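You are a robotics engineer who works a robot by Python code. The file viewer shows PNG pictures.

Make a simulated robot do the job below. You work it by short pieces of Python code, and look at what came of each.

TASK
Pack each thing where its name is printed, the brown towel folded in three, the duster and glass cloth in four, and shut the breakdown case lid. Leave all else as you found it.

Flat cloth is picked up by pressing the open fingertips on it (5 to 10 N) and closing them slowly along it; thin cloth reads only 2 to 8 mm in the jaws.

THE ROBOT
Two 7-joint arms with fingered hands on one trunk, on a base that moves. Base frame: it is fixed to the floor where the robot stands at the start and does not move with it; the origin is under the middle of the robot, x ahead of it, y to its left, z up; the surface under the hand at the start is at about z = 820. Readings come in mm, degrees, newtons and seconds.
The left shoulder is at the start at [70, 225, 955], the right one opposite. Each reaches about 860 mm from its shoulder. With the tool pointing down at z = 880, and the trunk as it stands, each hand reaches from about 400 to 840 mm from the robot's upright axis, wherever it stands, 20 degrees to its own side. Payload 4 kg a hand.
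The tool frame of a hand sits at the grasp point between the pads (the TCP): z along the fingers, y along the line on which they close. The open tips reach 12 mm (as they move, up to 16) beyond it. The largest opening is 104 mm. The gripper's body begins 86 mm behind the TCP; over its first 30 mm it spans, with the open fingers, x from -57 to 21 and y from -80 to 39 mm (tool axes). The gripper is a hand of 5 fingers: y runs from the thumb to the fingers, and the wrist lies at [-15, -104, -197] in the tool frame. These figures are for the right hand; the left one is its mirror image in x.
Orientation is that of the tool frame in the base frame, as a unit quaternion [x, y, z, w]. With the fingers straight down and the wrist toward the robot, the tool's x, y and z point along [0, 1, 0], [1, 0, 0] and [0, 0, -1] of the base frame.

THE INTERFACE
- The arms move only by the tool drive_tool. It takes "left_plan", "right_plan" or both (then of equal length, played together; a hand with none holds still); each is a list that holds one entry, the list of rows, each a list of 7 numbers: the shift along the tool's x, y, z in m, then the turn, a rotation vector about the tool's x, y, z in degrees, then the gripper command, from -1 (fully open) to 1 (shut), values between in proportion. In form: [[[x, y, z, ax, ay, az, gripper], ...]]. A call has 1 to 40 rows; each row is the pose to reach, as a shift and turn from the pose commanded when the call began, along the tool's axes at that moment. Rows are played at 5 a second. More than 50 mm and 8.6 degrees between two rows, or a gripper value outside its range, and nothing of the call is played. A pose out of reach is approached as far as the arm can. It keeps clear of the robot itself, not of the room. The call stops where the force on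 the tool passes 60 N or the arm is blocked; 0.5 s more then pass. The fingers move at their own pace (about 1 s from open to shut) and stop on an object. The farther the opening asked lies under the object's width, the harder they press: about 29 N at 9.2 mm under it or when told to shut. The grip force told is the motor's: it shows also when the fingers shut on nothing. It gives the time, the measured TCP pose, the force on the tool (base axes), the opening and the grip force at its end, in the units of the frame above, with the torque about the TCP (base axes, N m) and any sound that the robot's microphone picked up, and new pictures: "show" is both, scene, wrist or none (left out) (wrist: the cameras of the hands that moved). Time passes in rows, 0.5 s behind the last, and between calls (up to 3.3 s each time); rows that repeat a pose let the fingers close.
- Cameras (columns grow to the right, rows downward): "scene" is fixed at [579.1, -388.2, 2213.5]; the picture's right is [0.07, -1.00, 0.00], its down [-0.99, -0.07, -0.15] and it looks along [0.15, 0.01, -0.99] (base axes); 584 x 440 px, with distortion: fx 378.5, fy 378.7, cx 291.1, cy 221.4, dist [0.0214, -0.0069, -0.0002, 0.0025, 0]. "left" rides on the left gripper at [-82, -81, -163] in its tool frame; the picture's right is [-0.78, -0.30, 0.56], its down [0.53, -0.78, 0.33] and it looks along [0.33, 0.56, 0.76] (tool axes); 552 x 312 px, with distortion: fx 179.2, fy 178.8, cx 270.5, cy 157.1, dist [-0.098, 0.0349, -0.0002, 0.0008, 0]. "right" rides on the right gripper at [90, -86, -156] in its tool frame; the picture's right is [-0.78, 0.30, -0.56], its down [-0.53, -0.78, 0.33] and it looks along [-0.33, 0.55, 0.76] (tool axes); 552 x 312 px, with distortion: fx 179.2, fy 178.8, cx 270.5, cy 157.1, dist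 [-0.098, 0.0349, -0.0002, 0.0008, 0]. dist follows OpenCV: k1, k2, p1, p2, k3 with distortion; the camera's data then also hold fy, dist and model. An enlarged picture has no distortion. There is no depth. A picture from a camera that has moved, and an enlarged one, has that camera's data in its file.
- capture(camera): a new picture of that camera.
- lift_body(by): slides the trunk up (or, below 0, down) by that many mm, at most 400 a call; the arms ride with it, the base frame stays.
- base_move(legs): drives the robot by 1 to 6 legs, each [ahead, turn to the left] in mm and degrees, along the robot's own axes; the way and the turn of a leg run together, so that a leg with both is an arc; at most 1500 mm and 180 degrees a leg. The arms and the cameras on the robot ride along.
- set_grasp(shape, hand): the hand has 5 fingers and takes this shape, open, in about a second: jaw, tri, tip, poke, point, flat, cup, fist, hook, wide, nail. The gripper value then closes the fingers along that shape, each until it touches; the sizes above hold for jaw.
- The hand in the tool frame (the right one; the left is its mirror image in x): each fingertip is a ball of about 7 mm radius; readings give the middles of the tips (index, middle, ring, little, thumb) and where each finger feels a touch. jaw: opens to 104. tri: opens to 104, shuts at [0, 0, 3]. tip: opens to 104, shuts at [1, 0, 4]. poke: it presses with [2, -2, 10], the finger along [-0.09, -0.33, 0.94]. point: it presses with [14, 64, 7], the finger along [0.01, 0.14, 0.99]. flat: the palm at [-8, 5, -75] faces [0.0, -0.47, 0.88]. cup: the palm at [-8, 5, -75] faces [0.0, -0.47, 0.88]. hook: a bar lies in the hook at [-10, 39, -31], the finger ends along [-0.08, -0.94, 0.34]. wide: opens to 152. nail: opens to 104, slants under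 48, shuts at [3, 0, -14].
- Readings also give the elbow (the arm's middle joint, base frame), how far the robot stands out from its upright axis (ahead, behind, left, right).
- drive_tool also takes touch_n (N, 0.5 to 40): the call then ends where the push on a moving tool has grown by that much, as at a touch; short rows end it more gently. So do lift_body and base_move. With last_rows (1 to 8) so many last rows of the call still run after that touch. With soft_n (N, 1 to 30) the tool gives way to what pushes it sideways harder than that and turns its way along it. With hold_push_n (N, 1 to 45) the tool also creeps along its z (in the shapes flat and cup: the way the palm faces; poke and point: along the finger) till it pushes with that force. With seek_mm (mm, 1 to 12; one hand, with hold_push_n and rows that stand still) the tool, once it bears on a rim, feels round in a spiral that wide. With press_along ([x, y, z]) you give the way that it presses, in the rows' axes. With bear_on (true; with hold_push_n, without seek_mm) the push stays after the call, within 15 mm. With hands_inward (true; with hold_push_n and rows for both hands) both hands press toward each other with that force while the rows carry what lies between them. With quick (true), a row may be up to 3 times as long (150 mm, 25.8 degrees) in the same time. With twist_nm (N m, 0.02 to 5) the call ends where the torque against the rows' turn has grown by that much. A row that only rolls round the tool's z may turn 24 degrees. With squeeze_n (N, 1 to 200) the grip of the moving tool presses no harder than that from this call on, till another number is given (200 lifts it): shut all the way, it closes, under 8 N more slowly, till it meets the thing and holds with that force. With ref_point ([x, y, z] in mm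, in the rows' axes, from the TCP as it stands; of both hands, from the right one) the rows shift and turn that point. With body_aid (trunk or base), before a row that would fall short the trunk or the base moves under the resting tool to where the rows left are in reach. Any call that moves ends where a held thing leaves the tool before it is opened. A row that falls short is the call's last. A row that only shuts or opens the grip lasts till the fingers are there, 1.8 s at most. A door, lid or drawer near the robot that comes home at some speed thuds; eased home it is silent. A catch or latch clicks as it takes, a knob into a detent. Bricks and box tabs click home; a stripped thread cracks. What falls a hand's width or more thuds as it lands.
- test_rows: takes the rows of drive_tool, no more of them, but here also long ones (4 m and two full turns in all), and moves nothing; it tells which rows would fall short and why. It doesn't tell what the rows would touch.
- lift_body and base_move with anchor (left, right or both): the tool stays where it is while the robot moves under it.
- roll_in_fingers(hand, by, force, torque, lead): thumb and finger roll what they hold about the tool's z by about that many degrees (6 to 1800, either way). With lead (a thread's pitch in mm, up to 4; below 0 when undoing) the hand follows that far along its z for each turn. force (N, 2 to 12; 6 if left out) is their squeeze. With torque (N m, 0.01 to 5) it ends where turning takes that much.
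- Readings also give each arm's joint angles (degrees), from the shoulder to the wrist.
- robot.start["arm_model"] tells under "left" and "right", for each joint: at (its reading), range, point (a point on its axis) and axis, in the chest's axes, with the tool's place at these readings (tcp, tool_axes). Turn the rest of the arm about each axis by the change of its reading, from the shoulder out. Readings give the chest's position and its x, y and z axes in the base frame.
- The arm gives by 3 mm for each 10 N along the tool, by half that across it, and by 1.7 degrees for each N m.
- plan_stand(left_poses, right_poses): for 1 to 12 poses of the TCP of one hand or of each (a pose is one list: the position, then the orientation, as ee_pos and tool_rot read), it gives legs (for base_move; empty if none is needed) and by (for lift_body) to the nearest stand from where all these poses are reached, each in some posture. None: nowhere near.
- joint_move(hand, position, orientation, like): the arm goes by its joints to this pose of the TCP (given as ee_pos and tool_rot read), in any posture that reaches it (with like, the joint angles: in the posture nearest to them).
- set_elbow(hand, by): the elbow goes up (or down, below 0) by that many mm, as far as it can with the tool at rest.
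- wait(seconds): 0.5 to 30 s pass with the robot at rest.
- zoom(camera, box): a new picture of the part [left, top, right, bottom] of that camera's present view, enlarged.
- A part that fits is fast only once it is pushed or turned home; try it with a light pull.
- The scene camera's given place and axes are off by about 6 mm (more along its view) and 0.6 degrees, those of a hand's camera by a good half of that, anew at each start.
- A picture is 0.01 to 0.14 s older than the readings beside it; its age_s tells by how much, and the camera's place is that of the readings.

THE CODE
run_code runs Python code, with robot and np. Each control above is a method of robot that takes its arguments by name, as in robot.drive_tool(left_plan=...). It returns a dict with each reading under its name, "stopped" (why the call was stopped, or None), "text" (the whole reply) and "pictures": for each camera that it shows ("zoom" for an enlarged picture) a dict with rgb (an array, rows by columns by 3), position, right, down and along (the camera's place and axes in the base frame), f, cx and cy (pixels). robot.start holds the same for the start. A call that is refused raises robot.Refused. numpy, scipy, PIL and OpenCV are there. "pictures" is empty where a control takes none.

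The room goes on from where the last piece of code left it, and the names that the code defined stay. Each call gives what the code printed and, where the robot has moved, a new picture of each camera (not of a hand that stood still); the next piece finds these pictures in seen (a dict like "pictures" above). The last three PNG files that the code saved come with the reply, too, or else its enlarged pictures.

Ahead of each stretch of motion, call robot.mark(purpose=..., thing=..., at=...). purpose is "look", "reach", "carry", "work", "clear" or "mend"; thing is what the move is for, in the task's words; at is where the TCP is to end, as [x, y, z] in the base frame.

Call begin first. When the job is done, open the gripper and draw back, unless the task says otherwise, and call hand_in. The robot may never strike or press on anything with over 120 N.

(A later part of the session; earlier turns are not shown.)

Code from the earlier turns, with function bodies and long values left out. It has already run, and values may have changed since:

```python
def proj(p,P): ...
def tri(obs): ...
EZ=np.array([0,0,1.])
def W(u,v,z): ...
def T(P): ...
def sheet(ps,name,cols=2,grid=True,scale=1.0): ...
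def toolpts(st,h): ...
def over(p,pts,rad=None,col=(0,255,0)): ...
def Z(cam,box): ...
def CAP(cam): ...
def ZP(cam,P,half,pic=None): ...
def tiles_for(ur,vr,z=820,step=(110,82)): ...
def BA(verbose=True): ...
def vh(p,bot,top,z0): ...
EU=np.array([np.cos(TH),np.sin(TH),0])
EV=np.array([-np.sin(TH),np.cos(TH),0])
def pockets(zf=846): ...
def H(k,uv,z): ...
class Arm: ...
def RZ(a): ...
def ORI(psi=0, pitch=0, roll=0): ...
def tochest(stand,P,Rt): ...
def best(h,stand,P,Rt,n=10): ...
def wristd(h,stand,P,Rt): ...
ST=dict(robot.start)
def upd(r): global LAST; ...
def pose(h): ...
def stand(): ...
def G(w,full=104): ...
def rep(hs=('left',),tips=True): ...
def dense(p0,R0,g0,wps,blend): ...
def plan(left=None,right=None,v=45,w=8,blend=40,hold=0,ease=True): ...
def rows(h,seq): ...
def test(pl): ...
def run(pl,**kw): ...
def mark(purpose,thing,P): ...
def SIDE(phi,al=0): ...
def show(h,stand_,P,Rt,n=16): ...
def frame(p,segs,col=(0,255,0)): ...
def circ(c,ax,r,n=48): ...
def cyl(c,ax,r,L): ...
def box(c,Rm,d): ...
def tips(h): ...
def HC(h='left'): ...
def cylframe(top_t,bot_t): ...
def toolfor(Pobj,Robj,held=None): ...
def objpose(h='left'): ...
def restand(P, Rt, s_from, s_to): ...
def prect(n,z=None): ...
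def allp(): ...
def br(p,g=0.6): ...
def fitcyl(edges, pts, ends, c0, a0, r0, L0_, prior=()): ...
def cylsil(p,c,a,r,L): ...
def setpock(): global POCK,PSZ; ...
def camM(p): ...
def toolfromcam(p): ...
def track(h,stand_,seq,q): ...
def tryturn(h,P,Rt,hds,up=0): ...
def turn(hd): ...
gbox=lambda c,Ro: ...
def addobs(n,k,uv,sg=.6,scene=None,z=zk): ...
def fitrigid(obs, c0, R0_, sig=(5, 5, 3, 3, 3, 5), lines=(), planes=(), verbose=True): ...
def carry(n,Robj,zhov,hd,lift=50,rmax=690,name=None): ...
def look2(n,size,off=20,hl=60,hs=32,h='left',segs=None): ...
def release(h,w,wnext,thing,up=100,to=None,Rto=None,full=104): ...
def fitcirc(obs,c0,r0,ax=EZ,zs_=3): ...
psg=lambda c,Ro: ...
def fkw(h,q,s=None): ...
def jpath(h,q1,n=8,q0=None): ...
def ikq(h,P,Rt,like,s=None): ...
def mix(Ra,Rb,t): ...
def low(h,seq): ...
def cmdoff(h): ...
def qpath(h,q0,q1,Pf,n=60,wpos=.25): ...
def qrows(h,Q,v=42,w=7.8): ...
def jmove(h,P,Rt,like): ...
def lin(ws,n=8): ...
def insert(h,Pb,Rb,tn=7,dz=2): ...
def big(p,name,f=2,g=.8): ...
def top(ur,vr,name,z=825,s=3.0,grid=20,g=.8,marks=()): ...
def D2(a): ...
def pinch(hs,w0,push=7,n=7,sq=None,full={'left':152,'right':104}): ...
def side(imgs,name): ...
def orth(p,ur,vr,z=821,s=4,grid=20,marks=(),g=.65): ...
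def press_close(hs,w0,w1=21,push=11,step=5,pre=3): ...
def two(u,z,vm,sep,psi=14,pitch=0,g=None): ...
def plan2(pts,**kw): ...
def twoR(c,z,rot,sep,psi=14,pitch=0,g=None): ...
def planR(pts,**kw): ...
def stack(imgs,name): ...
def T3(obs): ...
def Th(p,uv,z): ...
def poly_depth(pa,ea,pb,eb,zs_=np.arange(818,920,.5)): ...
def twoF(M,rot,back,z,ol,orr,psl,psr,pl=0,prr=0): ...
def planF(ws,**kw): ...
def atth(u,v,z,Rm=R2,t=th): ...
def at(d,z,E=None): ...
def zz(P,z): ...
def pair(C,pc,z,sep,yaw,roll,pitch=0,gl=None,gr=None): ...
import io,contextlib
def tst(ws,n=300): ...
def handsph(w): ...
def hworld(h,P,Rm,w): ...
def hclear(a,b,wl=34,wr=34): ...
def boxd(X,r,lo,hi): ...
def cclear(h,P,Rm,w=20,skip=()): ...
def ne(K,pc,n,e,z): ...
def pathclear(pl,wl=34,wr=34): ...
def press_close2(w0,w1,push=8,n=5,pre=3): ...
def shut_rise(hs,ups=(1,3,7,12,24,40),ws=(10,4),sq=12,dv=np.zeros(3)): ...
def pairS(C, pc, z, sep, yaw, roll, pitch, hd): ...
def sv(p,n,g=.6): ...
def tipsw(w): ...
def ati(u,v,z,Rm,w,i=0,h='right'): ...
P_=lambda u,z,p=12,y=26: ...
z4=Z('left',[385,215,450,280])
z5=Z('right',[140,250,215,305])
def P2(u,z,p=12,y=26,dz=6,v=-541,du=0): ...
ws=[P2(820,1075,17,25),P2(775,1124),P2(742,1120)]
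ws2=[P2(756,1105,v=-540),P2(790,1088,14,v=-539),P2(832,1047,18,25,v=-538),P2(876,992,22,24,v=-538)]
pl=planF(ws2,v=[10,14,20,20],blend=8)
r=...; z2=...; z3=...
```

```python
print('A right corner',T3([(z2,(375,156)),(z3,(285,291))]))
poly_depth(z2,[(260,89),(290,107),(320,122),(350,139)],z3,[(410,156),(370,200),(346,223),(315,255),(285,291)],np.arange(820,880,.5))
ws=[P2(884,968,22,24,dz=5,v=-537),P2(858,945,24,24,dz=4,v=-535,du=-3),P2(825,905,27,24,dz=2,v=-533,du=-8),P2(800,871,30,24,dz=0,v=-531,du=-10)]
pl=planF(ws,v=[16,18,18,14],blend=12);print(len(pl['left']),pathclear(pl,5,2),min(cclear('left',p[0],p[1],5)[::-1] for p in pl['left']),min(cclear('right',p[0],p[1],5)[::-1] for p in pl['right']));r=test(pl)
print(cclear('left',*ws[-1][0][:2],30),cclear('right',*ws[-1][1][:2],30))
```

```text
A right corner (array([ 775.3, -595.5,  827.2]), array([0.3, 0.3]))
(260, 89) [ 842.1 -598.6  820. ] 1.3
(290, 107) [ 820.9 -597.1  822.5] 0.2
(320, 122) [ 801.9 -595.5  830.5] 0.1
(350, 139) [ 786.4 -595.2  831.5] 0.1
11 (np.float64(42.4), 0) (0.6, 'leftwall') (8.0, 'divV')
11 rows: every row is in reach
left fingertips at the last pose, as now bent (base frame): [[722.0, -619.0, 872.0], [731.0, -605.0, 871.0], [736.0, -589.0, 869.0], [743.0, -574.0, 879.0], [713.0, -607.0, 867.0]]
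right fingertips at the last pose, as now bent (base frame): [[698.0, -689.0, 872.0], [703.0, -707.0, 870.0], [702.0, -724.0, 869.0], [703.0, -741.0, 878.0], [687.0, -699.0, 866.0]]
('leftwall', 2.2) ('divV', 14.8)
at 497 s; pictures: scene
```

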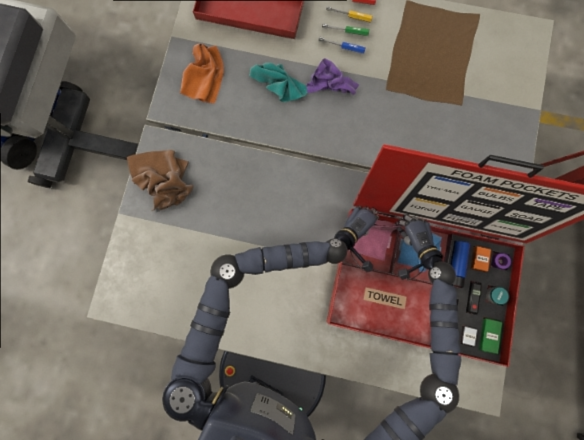

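```python
ws=[P2(884,968,22,24,dz=5,v=-537),P2(858,945,24,24,dz=4,v=-536,du=-3),P2(826,905,27,24,dz=2,v=-535,du=-8),P2(802,871,29,24,dz=0,v=-534,du=-10)]
pl=planF(ws,v=[16,18,18,14],blend=12);print(len(pl['left']),pathclear(pl,5,2),min(cclear('left',p[0],p[1],5)[::-1] for p in pl['left']),min(cclear('right',p[0],p[1],5)[::-1] for p in pl['right']));r=test(pl)
if 'every row' in r['text']:
    mark('work','duster',ws[-1][0][0]);r=run(pl)
    rep(('left','right'),False)
    z2=Z('left',[260,110,400,250]);sv(z2,'l.png',.6)
    z3=Z('right',[170,110,320,250]);sv(z3,'r.png',.55)
    o=top((720,940),(-660,-420),'t1.png',z=835,s=3)
```

```text
11 (np.float64(42.4), 0) (3.6, 'leftwall') (7.3, 'divV')
11 rows: every row is in reach
left fingertips at the last pose, as now bent (base frame): [[723.0, -623.0, 872.0], [732.0, -608.0, 871.0], [738.0, -592.0, 869.0], [744.0, -577.0, 879.0], [715.0, -611.0, 867.0]]
right fingertips at the last pose, as now bent (base frame): [[700.0, -693.0, 872.0], [705.0, -711.0, 870.0], [704.0, -727.0, 869.0], [705.0, -744.0, 878.0], [689.0, -702.0, 867.0]]
t 499.9 stopped: None stand [160.9, -278.7, -14.8, 1184.5]
left uvz [ 808.4 -488.2  871.4] psi -23.6 z [0.39, -0.32, -0.86] F [ 0.8 -3.4  3.2] w 4.3 gf 14.1 q [70, 17, -97, 81, 0, -50, 98] elb [598.0, -81.0, 1075.0]
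right uvz [ 797.8 -581.   870.8] psi 24.4 z [0.38, 0.32, -0.87] F [-0.8  0.2 -0.1] w 1.6 gf 14.3 q [68, 40, -87, 71, 137, -14, -57] elb [359.0, -766.0, 1083.0]
    left_touch [None, None, None, [51.7, 11.7, -27.9], None]
    left joints allow a turn about the tool's z of [130.0, -120.0]
    right joints allow a turn about the tool's z of [40.0, -60.0]
at 500 s; pictures: scene, right, left, l.png, r.png, t1.png
```

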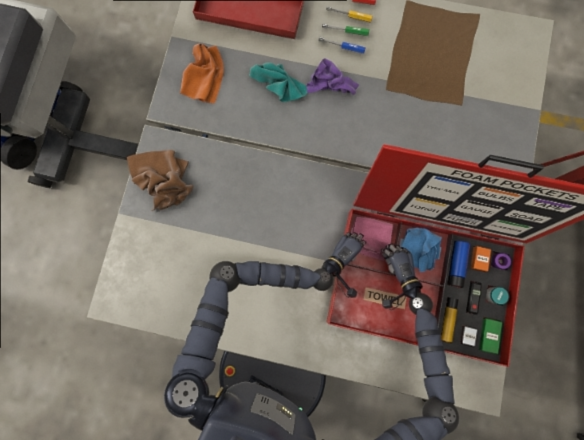

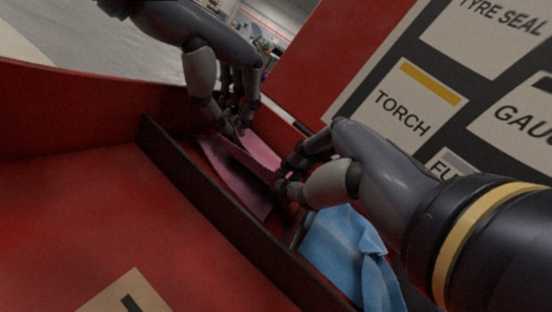

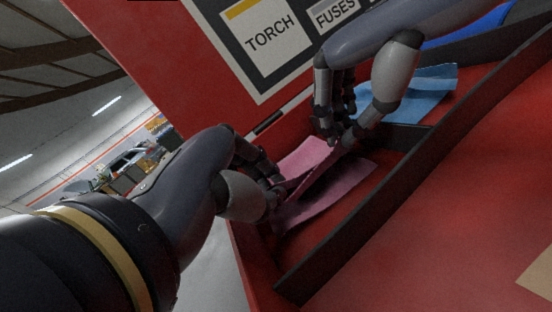

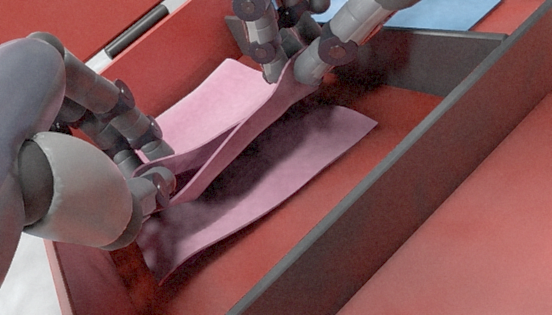

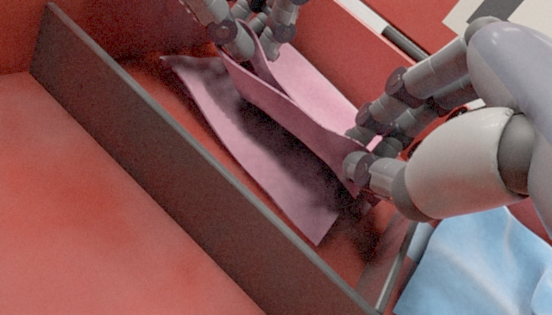

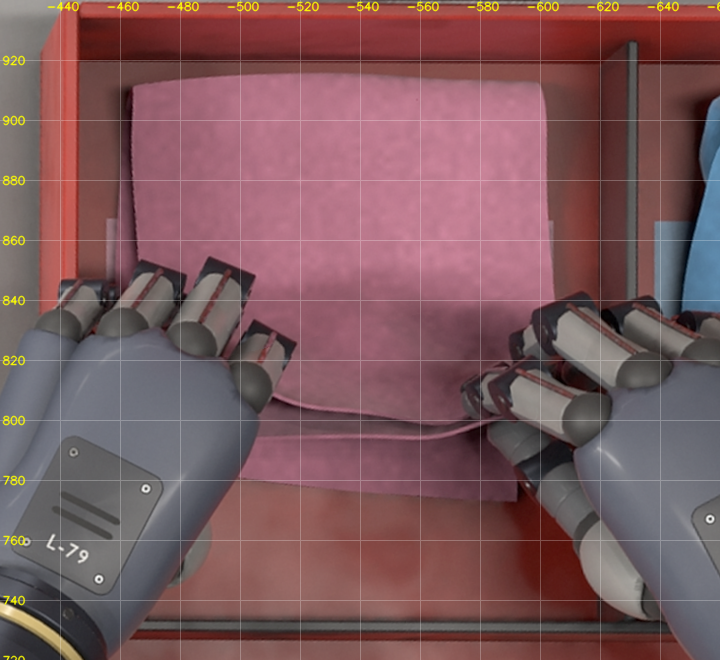

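```python
a_,b_=P2(797,871,29,24,dz=0,v=-535,du=-10)
zl=a_[1][:,2];zr=b_[1][:,2]
back=(-EU*0.5+EZ*0.87)
pl=plan(left=[(a_[0]-EV*1,a_[1],1.0),(a_[0]-EV*1-EU*2,a_[1],G(26,152)),(a_[0]+back*30-EV*3,a_[1],G(30,152)),(a_[0]+back*110,a_[1],G(40,152))],
        right=[(b_[0],b_[1],1.0),(b_[0]-EU*2,b_[1],G(26,104)),(b_[0]+back*30,b_[1],G(30,104)),(b_[0]+back*110-EV*20,b_[1],G(40,104))],v=[6,1.2,14,30],blend=3)
print(len(pl['left']),pathclear(pl,30,30),min(cclear('left',p[0],p[1],26)[::-1] for p in pl['left']));r=test(pl)
if 'every row' in r['text']:
    mark('clear','duster',pl['left'][-1][0]);r=run(pl)
    rep(('left','right'),False)
    z2=Z('left',[260,130,420,290]);sv(z2,'l.png',.6)
    z3=Z('right',[150,130,320,290]);sv(z3,'r.png',.55)
    o=top((720,940),(-820,-420),'t1.png',z=835,s=2.8)
```

```text
10 (np.float64(40.5), 5) (5.3, 'leftwall')
10 rows: every row is in reach
left fingertips at the last pose, as now bent (base frame): [[663.0, -613.0, 968.0], [672.0, -599.0, 966.0], [677.0, -583.0, 965.0], [684.0, -568.0, 974.0], [655.0, -600.0, 963.0]]
right fingertips at the last pose, as now bent (base frame): [[636.0, -703.0, 968.0], [641.0, -721.0, 965.0], [640.0, -738.0, 964.0], [641.0, -754.0, 974.0], [625.0, -713.0, 962.0]]
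t 502.4 stopped: None stand [161.0, -278.6, -14.8, 1184.1]
left uvz [ 747.  -487.8  965.9] psi -24.2 z [0.38, -0.32, -0.87] F [ 1.1 -2.6  0.9] w 39.7 gf 0.0 q [79, 20, -95, 101, 11, -65, 93] elb [611.0, -65.0, 1123.0]
right uvz [ 736.2 -601.9  966.4] psi 23.7 z [0.38, 0.32, -0.87] F [ 0.4  0.5 -0.7] w 39.4 gf 0.1 q [89, 55, -106, 93, 133, -10, -39] elb [304.0, -817.0, 1175.0]
    left joints allow a turn about the tool's z of [200.0, -120.0]
    right joints allow a turn about the tool's z of [30.0, -150.0]
at 502 s; pictures: scene, right, left, l.png, r.png, t1.png
```

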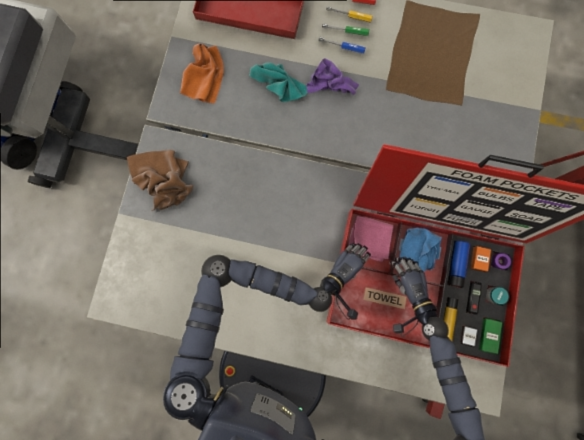

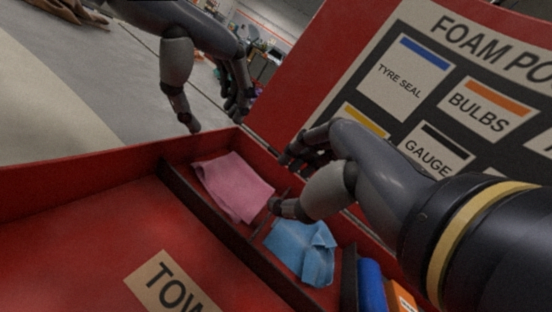

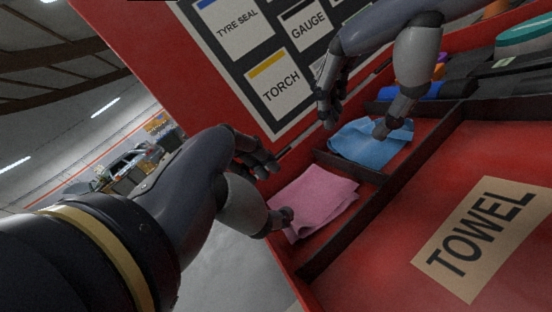

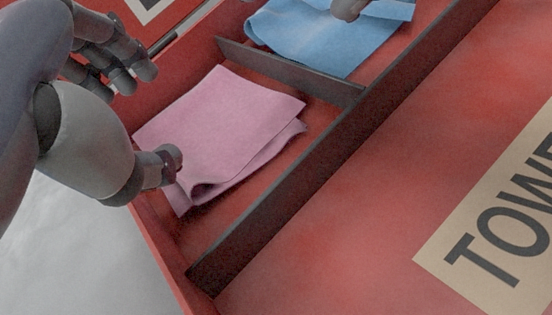

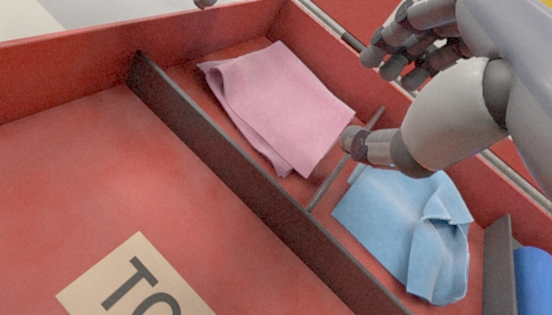

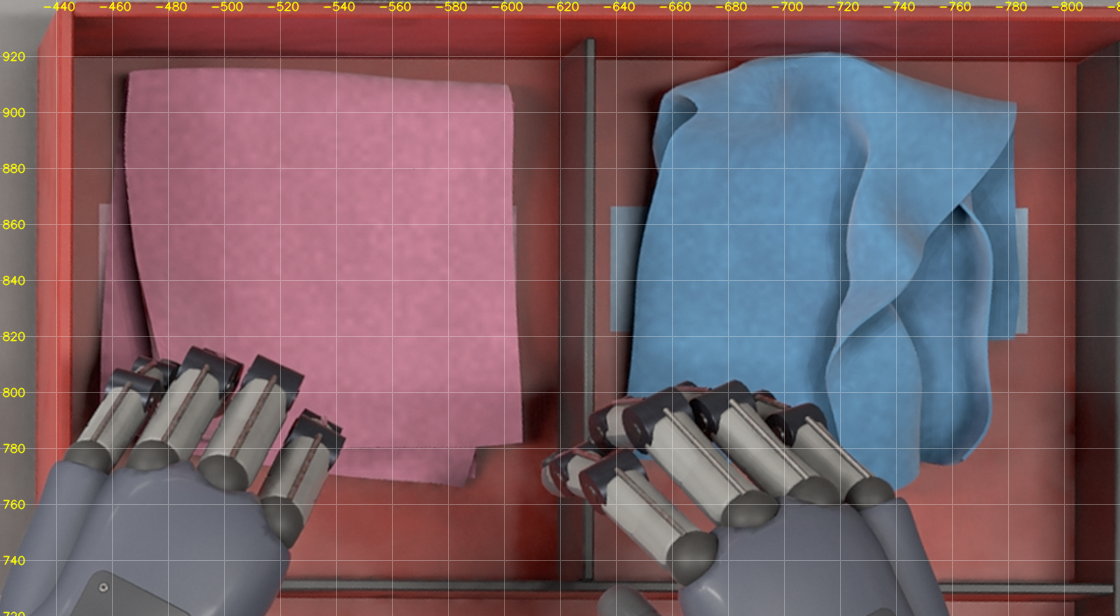

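```python
o=top((740,1040),(140,470),'t1.png',z=835,s=3.2,grid=20,g=.7)
zs=ZP('scene',W(860,300,835),40);sv(zs,'s.png',.7)
print(robot.start['arm_model']['left'].keys() if isinstance(robot.start['arm_model']['left'],dict) else type(robot.start['arm_model']['left']))
print({k:v for k,v in ST.items() if 'chest' in k or 'trunk' in k or 'body' in k})
```

```text
dict_keys(['at', 'range', 'point', 'axis', 'slides', 'tcp', 'tool_axes'])
{'trunk travel left (down, up)': [-680.0, 260.0], 'chest position': [113.9, -301.0, 1184.1], 'chest axes': [[0.9128, -0.4084, -0.0004], [0.4084, 0.9128, 0.0001], [0.0003, -0.0002, 1.0]]}
at 502 s; pictures: t1.png, s.png
```

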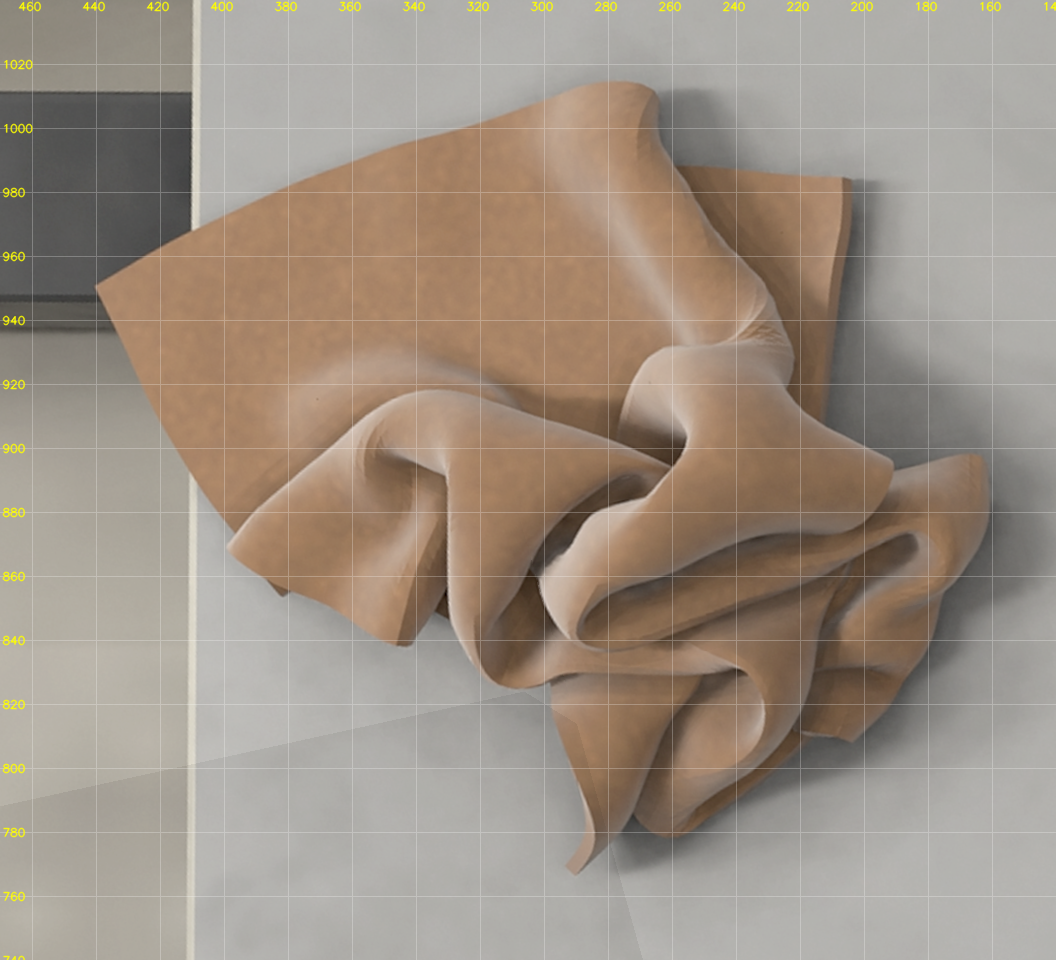

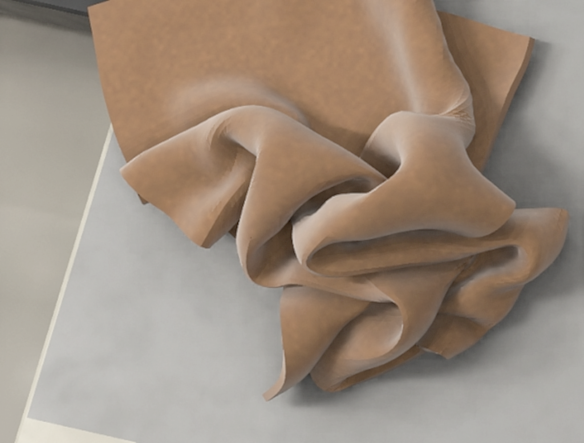

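```python
for psi,pit,ro in [(-50,0,25),(-70,0,25),(-30,5,20),(-90,0,30)]:
    Rm=ORI(psi,pit,ro)
    pl=plan(left=[(W(690,-150,1010),ORI((psi-24)/2,12,ro/2-4),G(45,152)),(W(735,265,935),Rm,G(45,152)),(W(772,288,845),Rm,G(45,152))],v=150,w=25)
    print(psi,pit,ro,len(pl['left']));
    with contextlib.redirect_stdout(io.StringIO()): r=test(pl)
    print(r['text'][:500])
```

```text
-50 0 25 7
every row is in reach
left fingertips at the last pose, as now bent (base frame): [[818.0, 134.0, 839.0], [831.0, 142.0, 847.0], [843.0, 149.0, 857.0], [850.0, 151.0, 874.0], [795.0, 185.0, 843.0]]
-70 0 25 7
every row is in reach
left fingertips at the last pose, as now bent (base frame): [[808.0, 132.0, 840.0], [823.0, 135.0, 847.0], [837.0, 138.0, 857.0], [845.0, 137.0, 874.0], [804.0, 187.0, 843.0]]
-30 5 20 7
every row is in reach
left fingertips at the last pose, as now bent (base frame): [[826.0, 139.0, 842.0], [835.0, 151.0, 848.0], [844.0, 163.0, 858.0], [850.0, 170.0, 874.0], [787.0, 178.0, 841.0]]
-90 0 30 7
every row is in reach
left fingertips at the last pose, as now bent (base frame): [[799.0, 133.0, 839.0], [814.0, 131.0, 848.0], [827.0, 129.0, 860.0], [832.0, 126.0, 877.0], [814.0, 187.0, 844.0]]
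at 502 s; pictures: scene
```

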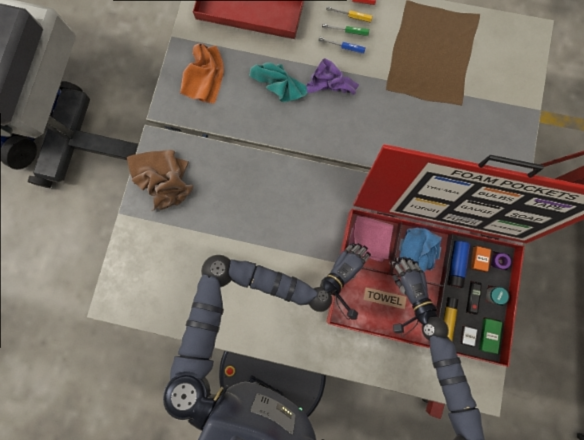

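```python
Rm=ORI(-55,0,24)
pl=plan(left=[(W(700,-330,1000),ORI(-30,18,-2),G(42,152)),(W(700,50,985),ORI(-48,4,16),G(42,152)),(W(735,275,915),Rm,G(42,152))],v=48,w=8,blend=80)
r=test(pl)
if 'every row' in r['text']:
    mark('reach','brown towel',pl['left'][-1][0]);r=run(pl)
    rep(('left',))
    a=HC('left');big(a,'l.png',2,.7)
    z2=ZP('left',W(785,280,845),50);sv(z2,'r.png',.7)
    z1=ZP('scene',W(790,270,845),16);sv(z1,'s.png',.7)
```

```text
18 rows: every row is in reach
left fingertips at the last pose, as now bent (base frame): [[777.0, 126.0, 910.0], [791.0, 133.0, 917.0], [803.0, 139.0, 927.0], [811.0, 141.0, 944.0], [758.0, 179.0, 913.0]]
t 506.4 stopped: None stand [161.1, -278.2, -14.8, 1183.9]
left uvz [733.9 275.1 915.9] psi -55.0 z [0.33, 0.23, -0.91] F [ 0.4 -3.1  1.7] w 41.9 gf 0.0 q [104, 102, -114, 76, 124, -47, -90] elb [324.0, 249.0, 1164.0]
   tips [[-5.4, 28.5, 3.8], [10.6, 27.8, 4.0], [28.8, 28.2, 0.3], [41.4, 30.0, -12.1], [-0.2, -29.8, 3.4]]
    left joints allow a turn about the tool's z of [120.0, -30.0]
at 506 s; pictures: scene, left, l.png, r.png, s.png
```

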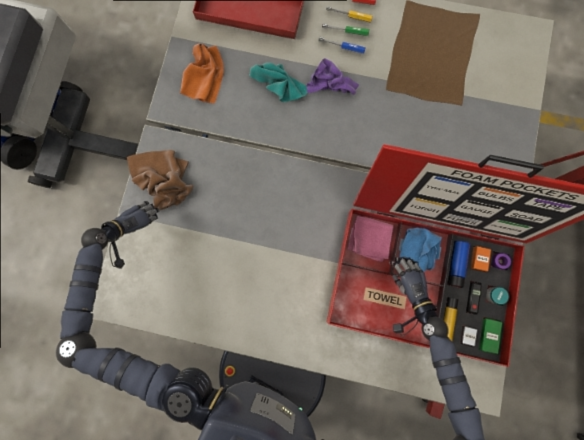

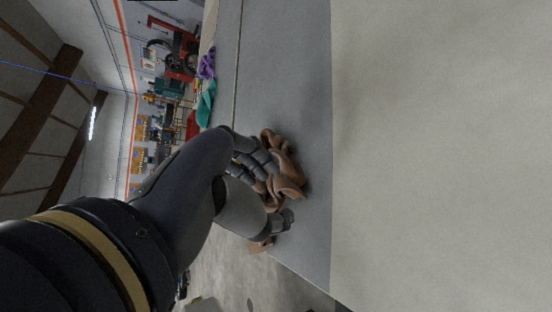

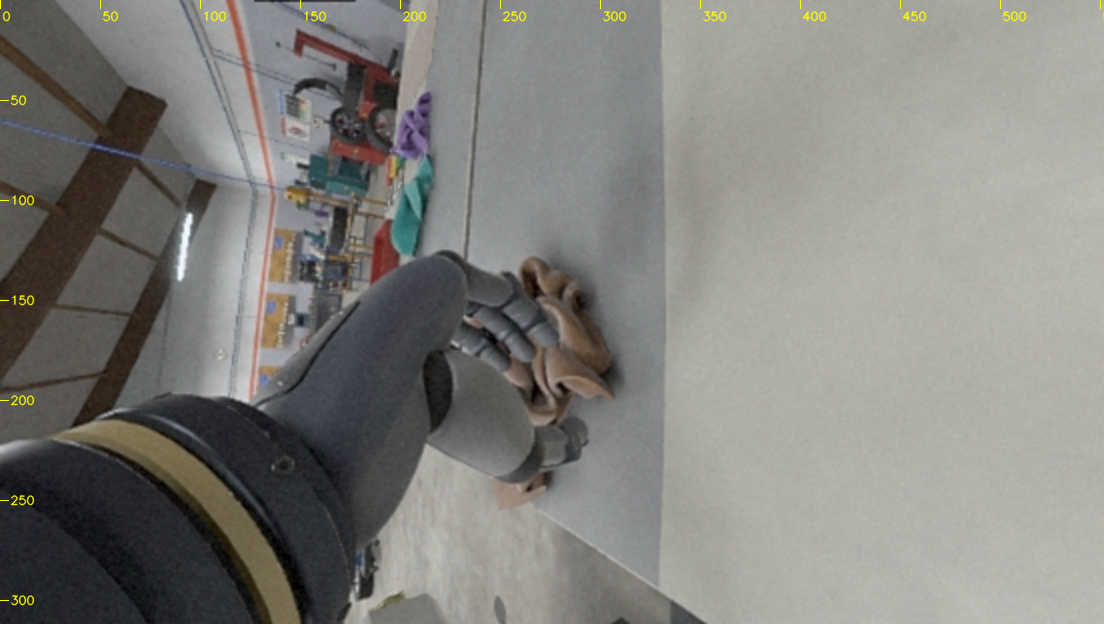

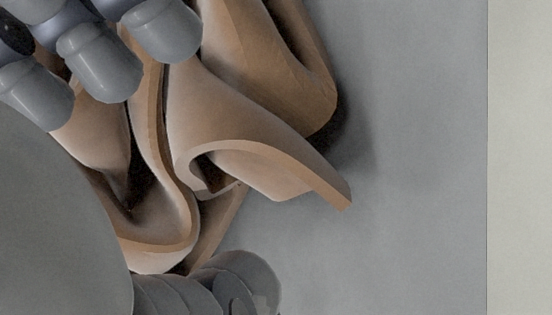

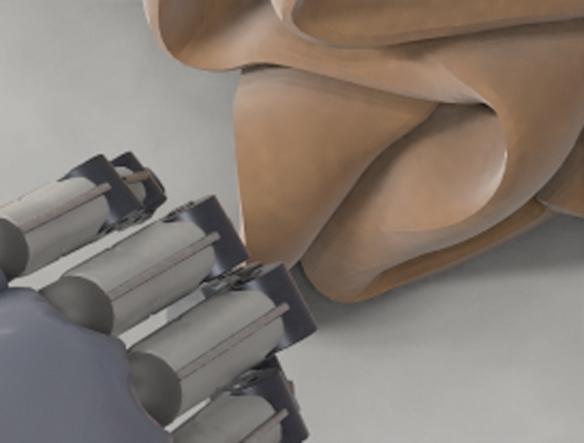

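```python
print('tip',T3([(zs,(267,397)),(z2,(346,206))]))
poly_depth(z2,[(320,182),(290,160),(255,146),(215,144),(182,156),(177,175)],zs,[(267,397),(277,388),(284,373),(283,350),(281,320),(285,288)],np.arange(820,900,.5))
print('low edge',[Th(z2,p,822).round().tolist() for p in [(310,193),(280,200),(245,185),(205,158)]])
print('roll',T3([(zs,(328,391)),(z2,(330,112))]))
for u_,v_,z_ in [(770,288,830),(770,288,845),(770,288,860)]: print(np.round(proj(z2,W(u_,v_,z_)),0))
```

```text
tip (array([769.3, 292.2, 832. ]), array([0.6, 0.6]))
(320, 182) [784. 288. 828.] 0.2
(290, 160) [773.3 280.1 850. ] 0.4
(255, 146) [767.6 275.5 867.5] 0.1
(215, 144) [790.4 277.  862.5] 0.3
(182, 156) [804.4 281.6 863.5] 0.1
(177, 175) [822.3 289.4 852. ] 0.2
low edge [[794.0, 293.0, 822.0], [808.0, 297.0, 822.0], [825.0, 294.0, 822.0], [847.0, 287.0, 822.0]]
roll (array([780.3, 265.7, 826.6]), array([2.1, 2.1]))
[350. 188.]
[311. 190.]
[270. 193.]
at 506 s; pictures: none, as the robot has not moved
```

```python
Rm=ORI(-80,0,38)
g=ati(778,274,841,Rm,26,0,'left')
print([T(g[0]+Rm@(t*[-1,1,1])).round().tolist() for t in tipsw(26)],T(g[0]))
pl=plan(left=[(g[0]-Rm[:,2]*32,Rm,g[2]),g],v=[22,10],w=7,blend=10);r=test(pl)
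if 'every row' in r['text']:
    mark('reach','brown towel',g[0]);r=run(pl)
    rep(('left',))
    z2=ZP('left',W(785,280,845),45);sv(z2,'r.png',.7)
    z1=ZP('scene',W(790,270,845),16);sv(z1,'s.png',.7)
```

```text
[[778.0, 274.0, 841.0], [791.0, 276.0, 851.0], [802.0, 278.0, 864.0], [806.0, 276.0, 883.0], [775.0, 316.0, 845.0]] [776.7 294.6 847.8]
9 rows: left hand would fall short: row 5, 6, 7, 8, 9 (row 5: joint 3, 5 at its end (1 is at the shoulder); short by 6.0 mm and 2.0 degrees; another posture of the arm reaches the last pose; with body_aid the robot looks for a place from which the rows are in reach)
left fingertips at the last pose, as now bent (base frame): [[812.0, 137.0, 841.0], [825.0, 137.0, 851.0], [836.0, 137.0, 865.0], [840.0, 135.0, 883.0], [815.0, 194.0, 845.0]]
at 506 s; pictures: scene
```

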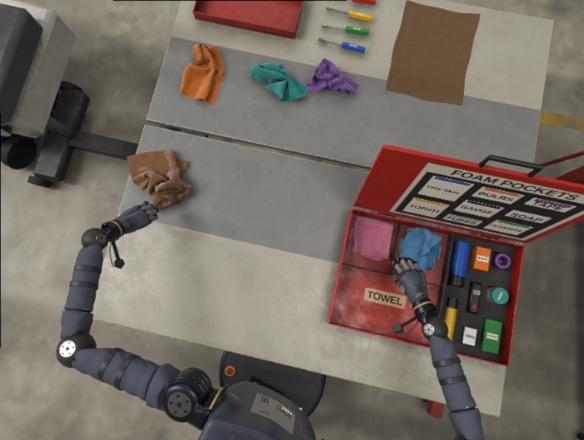

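```python
for psi,pit,ro in [(-70,0,35),(-65,0,35),(-60,0,35),(-70,0,25),(-60,0,25),(-70,10,35),(-75,10,30),(-60,-10,35)]:
    Rm=ORI(psi,pit,ro);g=ati(781,274,841,Rm,26,0,'left')
    pl=plan(left=[(g[0]-Rm[:,2]*32,Rm,g[2]),g],v=[22,10],w=7,blend=10)
    with contextlib.redirect_stdout(io.StringIO()): r=test(pl)
    print(psi,pit,ro,[T(g[0]+Rm@(t*[-1,1,1])).round().tolist() for t in tipsw(26)[[0,1,2,4]]],r['text'][:130].split('\n')[0])
print(robot.start['arm_model']['left']['range'])
```

```text
-70 0 35 [[781.0, 274.0, 841.0], [794.0, 279.0, 851.0], [805.0, 282.0, 863.0], [771.0, 315.0, 845.0]] left hand would fall short: row 6, 7, 8 (row 6: joint 3, 5 at its end (1 is at the shoulder); short by 10.0 mm and 0.0 degrees; an
-65 0 35 [[781.0, 274.0, 841.0], [794.0, 280.0, 851.0], [804.0, 284.0, 863.0], [768.0, 314.0, 845.0]] left hand would fall short: row 6, 7 (row 6: joint 3, 5 at its end (1 is at the shoulder); short by 7.0 mm and 0.0 degrees; anothe
-60 0 35 [[781.0, 274.0, 841.0], [793.0, 281.0, 851.0], [803.0, 286.0, 863.0], [764.0, 312.0, 845.0]] every row is in reach
-70 0 25 [[781.0, 274.0, 841.0], [795.0, 279.0, 848.0], [808.0, 283.0, 858.0], [772.0, 315.0, 844.0]] every row is in reach
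-60 0 25 [[781.0, 274.0, 841.0], [794.0, 282.0, 848.0], [806.0, 288.0, 858.0], [765.0, 313.0, 844.0]] every row is in reach
-70 10 35 [[781.0, 274.0, 841.0], [794.0, 280.0, 851.0], [803.0, 286.0, 863.0], [771.0, 315.0, 838.0]] left hand would fall short: row 4, 5, 6, 7, 8 (row 4: joint 3, 5 at its end (1 is at the shoulder); short by 14.0 mm and 4.0 degre
-75 10 30 [[781.0, 274.0, 841.0], [795.0, 279.0, 849.0], [806.0, 284.0, 861.0], [775.0, 315.0, 837.0]] left hand would fall short: row 3, 4, 5, 6, 7, 8 (row 3: joint 3, 5 at its end (1 is at the shoulder); short by 5.0 mm and 2.0 deg
-60 -10 35 [[781.0, 274.0, 841.0], [794.0, 279.0, 851.0], [805.0, 283.0, 863.0], [765.0, 311.0, 852.0]] every row is in reach
[[-66.0, 170.0], [-23.0, 147.0], [-147.0, 147.0], [2.0, 144.0], [-164.0, 164.0], [-115.0, 115.0], [-172.0, 172.0]]
at 506 s; pictures: scene
```

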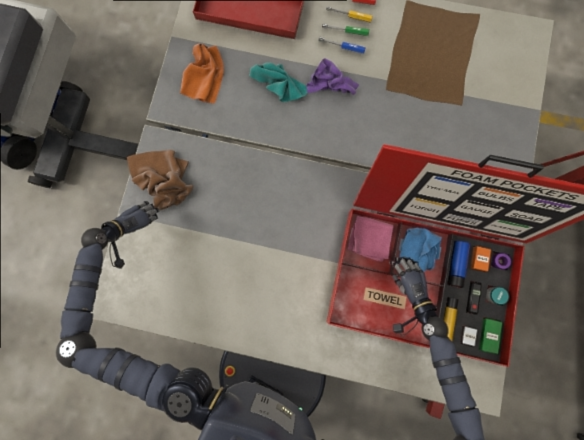

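```python
Rm=ORI(-70,-8,28);g=ati(779,272,841,Rm,26,0,'left')
print([T(g[0]+Rm@(t*[-1,1,1])).round().tolist() for t in tipsw(26)],T(g[0]))
pl=plan(left=[(g[0]-Rm[:,2]*32,Rm,g[2]),g],v=[22,10],w=7,blend=10);r=test(pl)
if 'every row' in r['text']:
    mark('reach','brown towel',g[0]);r=run(pl)
    rep(('left',))
    z2=ZP('left',W(785,280,845),45);sv(z2,'r.png',.7)
    z1=ZP('scene',W(790,270,845),16);sv(z1,'s.png',.7)
```

```text
[[779.0, 272.0, 841.0], [793.0, 276.0, 849.0], [806.0, 279.0, 860.0], [815.0, 277.0, 877.0], [770.0, 312.0, 850.0]] [775.6 291.4 850.1]
7 rows: every row is in reach
left fingertips at the last pose, as now bent (base frame): [[814.0, 135.0, 840.0], [829.0, 137.0, 848.0], [842.0, 138.0, 859.0], [850.0, 134.0, 876.0], [808.0, 191.0, 852.0]]
t 508.3 stopped: None stand [160.9, -278.4, -14.8, 1183.9]
left uvz [775.7 291.8 850.7] psi -70.1 z [0.4, 0.28, -0.87] F [-1.1 -2.3  3.1] w 24.5 gf 0.0 q [95, 84, -128, 55, 153, -47, -126] elb [416.0, 225.0, 1176.0]
   tips [[-6.6, 20.0, 3.7], [11.0, 20.2, 4.0], [27.5, 20.1, -0.1], [41.8, 21.7, -12.6], [-0.2, -20.9, 3.7]]
    left joints allow a turn about the tool's z of [90.0, -90.0]
at 508 s; pictures: scene, left, r.png, s.png
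```

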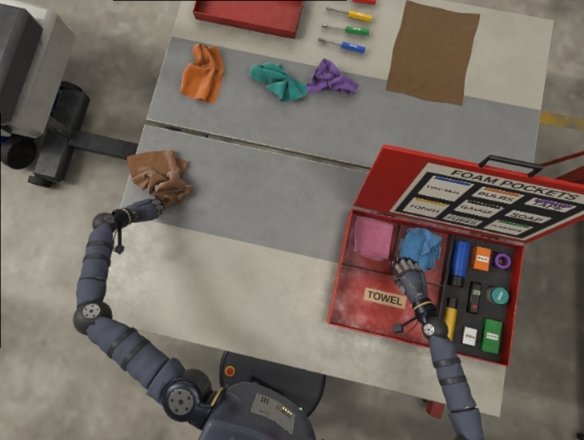

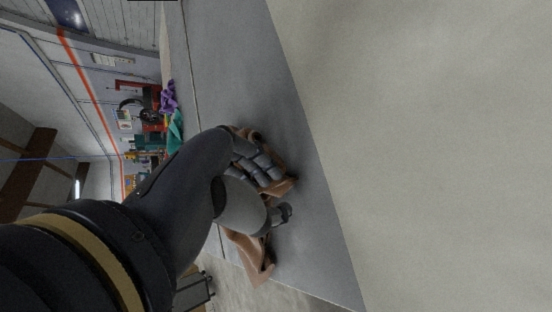

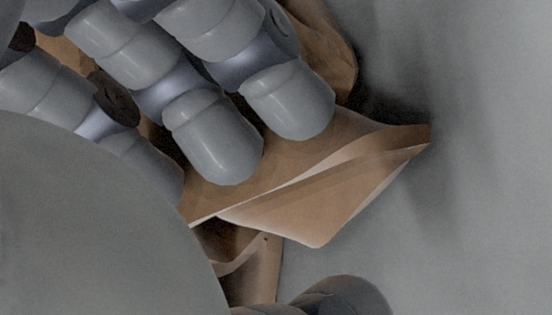

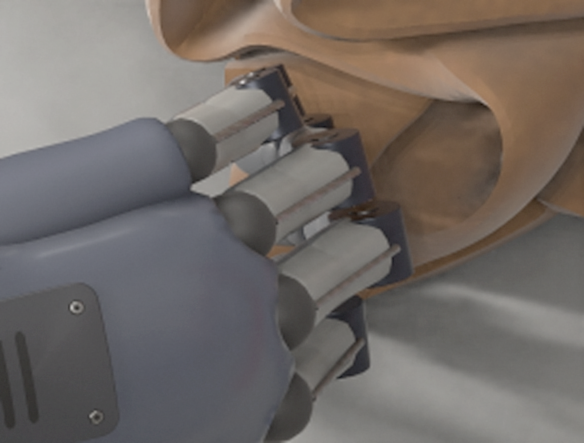

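```python
for psi,pit,ro in [(-60,25,15),(-55,25,10),(-70,20,10),(-80,20,10),(-70,25,20),(-50,25,20),(-65,15,20),(-75,25,0)]:
    Rm=ORI(psi,pit,ro);g=ati(786,303,831,Rm,26,4,'left');g2=ati(788,291,838,Rm,6,4,'left')
    pl=plan(left=[g,g2],v=[10,10],w=7,blend=2)
    with contextlib.redirect_stdout(io.StringIO()): r=test(pl)
    print(psi,pit,ro,[T(g[0]+Rm@(t*[-1,1,1])).round().tolist() for t in tipsw(26)[[0,1,2]]],[T(g2[0]+Rm@(t*[-1,1,1])).round().tolist() for t in tipsw(6)[[0,1]]],r['text'][:130].split('\n')[0])
```

```text
-60 25 15 [[800.0, 267.0, 847.0], [814.0, 277.0, 851.0], [825.0, 286.0, 858.0]] [[793.0, 271.0, 845.0], [807.0, 280.0, 849.0]] left hand would fall short: row 6, 7, 8 (row 6: the arm is stretched; short by 5.0 mm and 8.0 degrees; the last pose is in reach w
-55 25 10 [[803.0, 268.0, 847.0], [816.0, 279.0, 850.0], [828.0, 290.0, 856.0]] [[795.0, 271.0, 846.0], [808.0, 282.0, 848.0]] left hand would fall short: row 5, 6, 7, 8 (row 5: joint 5 at its end (1 is at the shoulder); short by 2.0 mm and 4.0 degrees; the
-70 20 10 [[794.0, 264.0, 844.0], [809.0, 270.0, 846.0], [823.0, 277.0, 853.0]] [[790.0, 269.0, 844.0], [805.0, 276.0, 847.0]] left hand would fall short: row 4, 5, 6, 7 (row 4: joint 4, 5 at its end (1 is at the shoulder); short by 4.0 mm and 6.0 degrees; 
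-80 20 10 [[787.0, 263.0, 844.0], [803.0, 267.0, 846.0], [818.0, 271.0, 853.0]] [[786.0, 270.0, 844.0], [802.0, 273.0, 847.0]] left hand would fall short: row 4, 5, 6, 7 (row 4: joint 5 at its end (1 is at the shoulder); short by 5.0 mm and 9.0 degrees; no 
-70 25 20 [[794.0, 265.0, 846.0], [808.0, 273.0, 851.0], [820.0, 280.0, 860.0]] [[790.0, 270.0, 845.0], [804.0, 278.0, 850.0]] left hand would fall short: row 4, 5, 6, 7 (row 4: joint 5 at its end (1 is at the shoulder); short by 2.0 mm and 3.0 degrees; the
-50 25 20 [[807.0, 270.0, 846.0], [817.0, 282.0, 851.0], [826.0, 294.0, 860.0]] [[797.0, 272.0, 845.0], [808.0, 284.0, 850.0]] every row is in reach
-65 15 20 [[798.0, 264.0, 839.0], [812.0, 272.0, 845.0], [824.0, 279.0, 854.0]] [[792.0, 269.0, 841.0], [806.0, 277.0, 847.0]] every row is in reach
-75 25 0 [[790.0, 265.0, 848.0], [806.0, 269.0, 848.0], [822.0, 275.0, 851.0]] [[787.0, 270.0, 846.0], [804.0, 275.0, 846.0]] left hand would fall short: row 4, 5, 6, 7, 8, 9 (row 4: joint 5 at its end (1 is at the shoulder); short by 3.0 mm and 7.0 degree
at 508 s; pictures: scene
```

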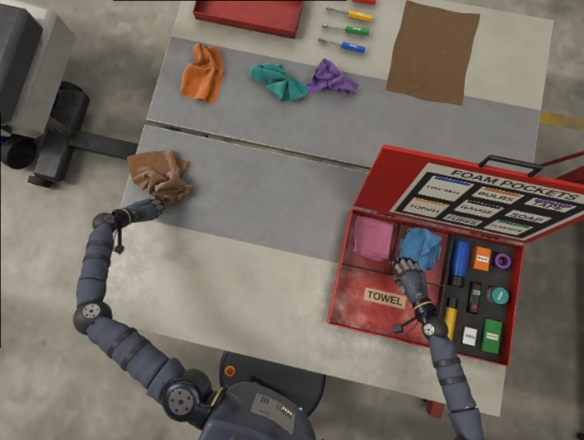

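```python
Rm=ORI(-60,18,20)
g0=ati(778,308,843,ORI(-64,8,23),28,4,'left');g=ati(779,306,831,Rm,28,4,'left')
print([T(g[0]+Rm@(t*[-1,1,1])).round().tolist() for t in tipsw(28)],T(g[0]))
pl=plan(left=[g0,g],v=[10,8],w=6,blend=3);r=test(pl)
if 'every row' in r['text']:
    mark('reach','brown towel',g[0]);r=run(pl)
    rep(('left',))
    z2=ZP('left',W(785,285,840),45);sv(z2,'r.png',.7)
    z1=ZP('scene',W(790,270,845),16);sv(z1,'s.png',.7)
```

```text
[[795.0, 267.0, 842.0], [808.0, 276.0, 847.0], [819.0, 285.0, 856.0], [826.0, 293.0, 873.0], [779.0, 306.0, 831.0]] [788.  288.1 840.7]
7 rows: every row is in reach
left fingertips at the last pose, as now bent (base frame): [[827.0, 135.0, 841.0], [842.0, 143.0, 846.0], [854.0, 151.0, 856.0], [862.0, 157.0, 871.0], [818.0, 175.0, 831.0]]
t 510.1 stopped: None stand [161.0, -278.4, -14.8, 1183.9]
left uvz [787.9 288.2 840.4] psi -60.1 z [0.45, -0.08, -0.89] F [ 1.  -2.5  3.2] w 26.4 gf 0.1 q [43, 69, -64, 18, 165, -74, -127] elb [458.0, 188.0, 1092.0]
   tips [[-6.6, 20.9, 3.6], [11.0, 21.1, 3.9], [27.8, 21.5, -0.3], [41.6, 23.1, -11.8], [-0.3, -22.1, 2.7]]
    left joints allow a turn about the tool's z of [0.0, -80.0]
at 510 s; pictures: scene, left, r.png, s.png
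```

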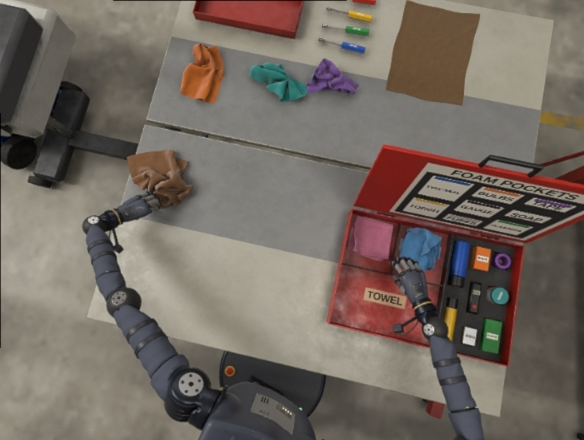

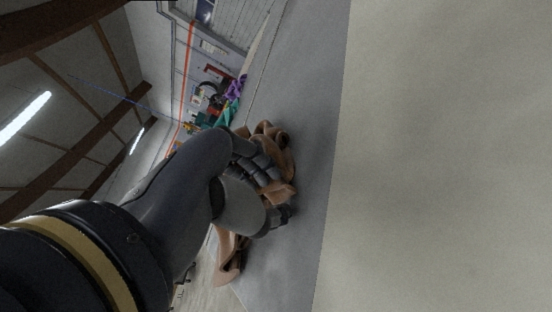

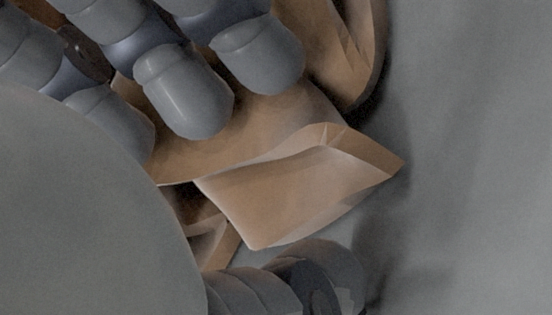

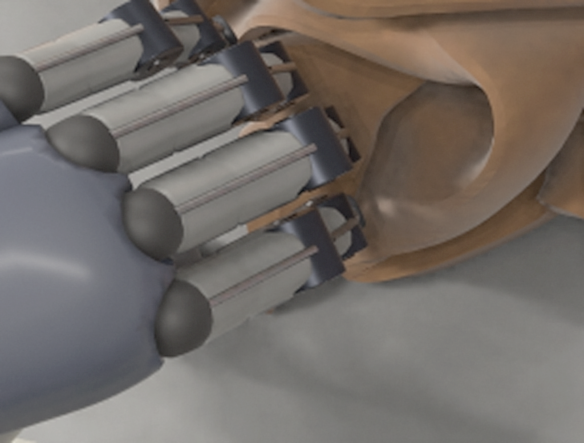

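```python
p0,Rm=pose('left')
pl={'left':[(p0+W(-1,-1.5,0)-W(0,0,0),Rm,G(18,152)),(p0+W(-2,-3,0)-W(0,0,0),Rm,G(10,152)),(p0+W(-2,-3,0)-W(0,0,0),Rm,G(4,152)),(p0+W(-2,-3,0)-W(0,0,0),Rm,1.0)]}
mark('reach','brown towel',p0);r=run(pl,squeeze_n=20)
rep(('left',))
pl=plan(left=[(W(770,275,860),Rm,1.0),(W(725,240,890),ORI(-58,14,20),1.0)],v=[12,20],blend=10);r=test(pl)
if 'every row' in r['text']:
    mark('carry','brown towel',pl['left'][-1][0]);r=run(pl)
    rep(('left',))
    z2=ZP('left',W(735,245,880),55);sv(z2,'r.png',.7)
    z1=ZP('scene',W(830,270,845),42);sv(z1,'s.png',.7)
```

```text
t 512.1 stopped: None stand [160.9, -278.3, -14.8, 1183.9]
left uvz [786.1 285.2 840.6] psi -60.2 z [0.45, -0.08, -0.89] F [ 0.7 -2.3  3.8] w 4.3 gf 20.4 q [40, 71, -61, 24, 165, -71, -126] elb [447.0, 196.0, 1096.0]
   tips [[-7.2, 6.0, 3.2], [11.1, 5.3, 2.1], [28.2, 4.7, 0.6], [42.6, 7.4, -12.2], [0.0, 1.3, -0.3]]
    left_mean force [0.47, -2.52, 3.76]
    right_mean force [-0.96, 0.21, -0.36]
    left joints allow a turn about the tool's z of [0.0, -80.0]
7 rows: every row is in reach
left fingertips at the last pose, as now bent (base frame): [[754.0, 110.0, 886.0], [766.0, 119.0, 893.0], [779.0, 129.0, 899.0], [786.0, 134.0, 916.0], [755.0, 119.0, 891.0]]
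t 513.5 stopped: stopped in row 4 (left hand): the held thing left the tool; the commanded pose is now the measured one stand [162.5, -278.0, -14.8, 1184.1]
left uvz [774.8 277.5 853.1] psi -59.6 z [0.44, -0.08, -0.89] F [-0.1 -3.1  2.6] w 1.6 gf 19.9 q [24, 78, -46, 39, 165, -64, -124] elb [411.0, 219.0, 1115.0]
   tips [[-7.1, 6.4, 4.6], [11.0, 5.2, 2.1], [28.4, 1.4, 1.2], [42.1, 4.2, -12.3], [-0.2, 1.8, -1.1]]
    left joints allow a turn about the tool's z of [20.0, 0.0]
    stopped in row 4 (left hand) the held thing left the tool; the commanded pose is now the measured one
at 514 s; pictures: scene, left, r.png, s.png
```

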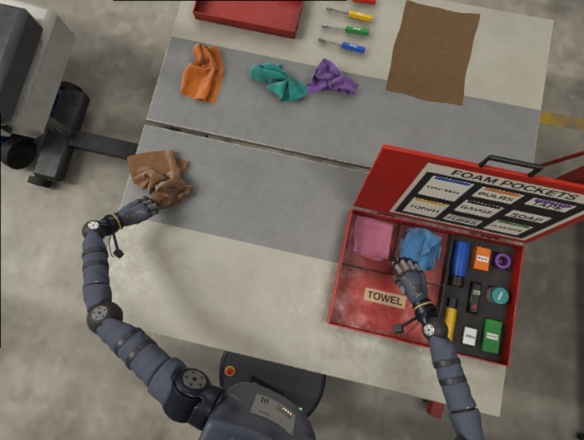

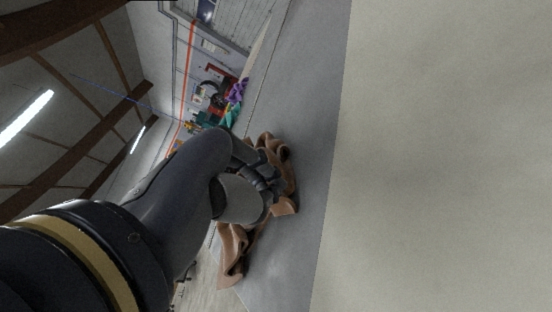

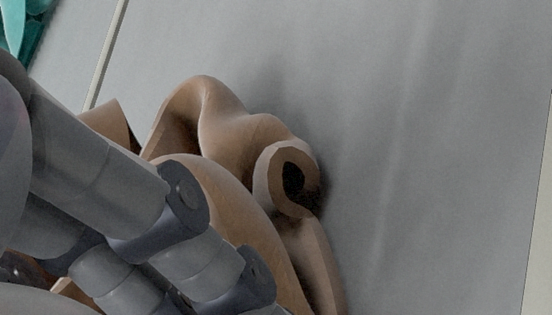

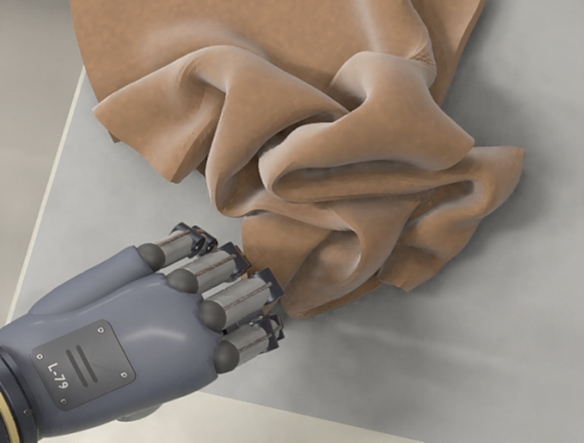

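```python
z2=ZP('left',W(785,290,835),42);sv(z2,'r.png',.7)
print([T(t).round(1).tolist() for t in tips('left')],T(np.array(z2['position'])))
for P in [(769,292,832),(780,292,832),(769,300,832),(769,292,842)]: print(P,np.round(proj(z2,W(*P))))
```

```text
[[774.6, 267.8, 848.7], [786.6, 279.3, 856.4], [797.5, 292.3, 861.7], [803.3, 298.9, 879.1], [775.1, 276.0, 854.6]] [606.  304.8 947.5]
(769, 292, 832) [339. 180.]
(780, 292, 832) [303. 175.]
(769, 300, 832) [329. 229.]
(769, 292, 842) [291. 166.]
at 514 s; pictures: r.png
```

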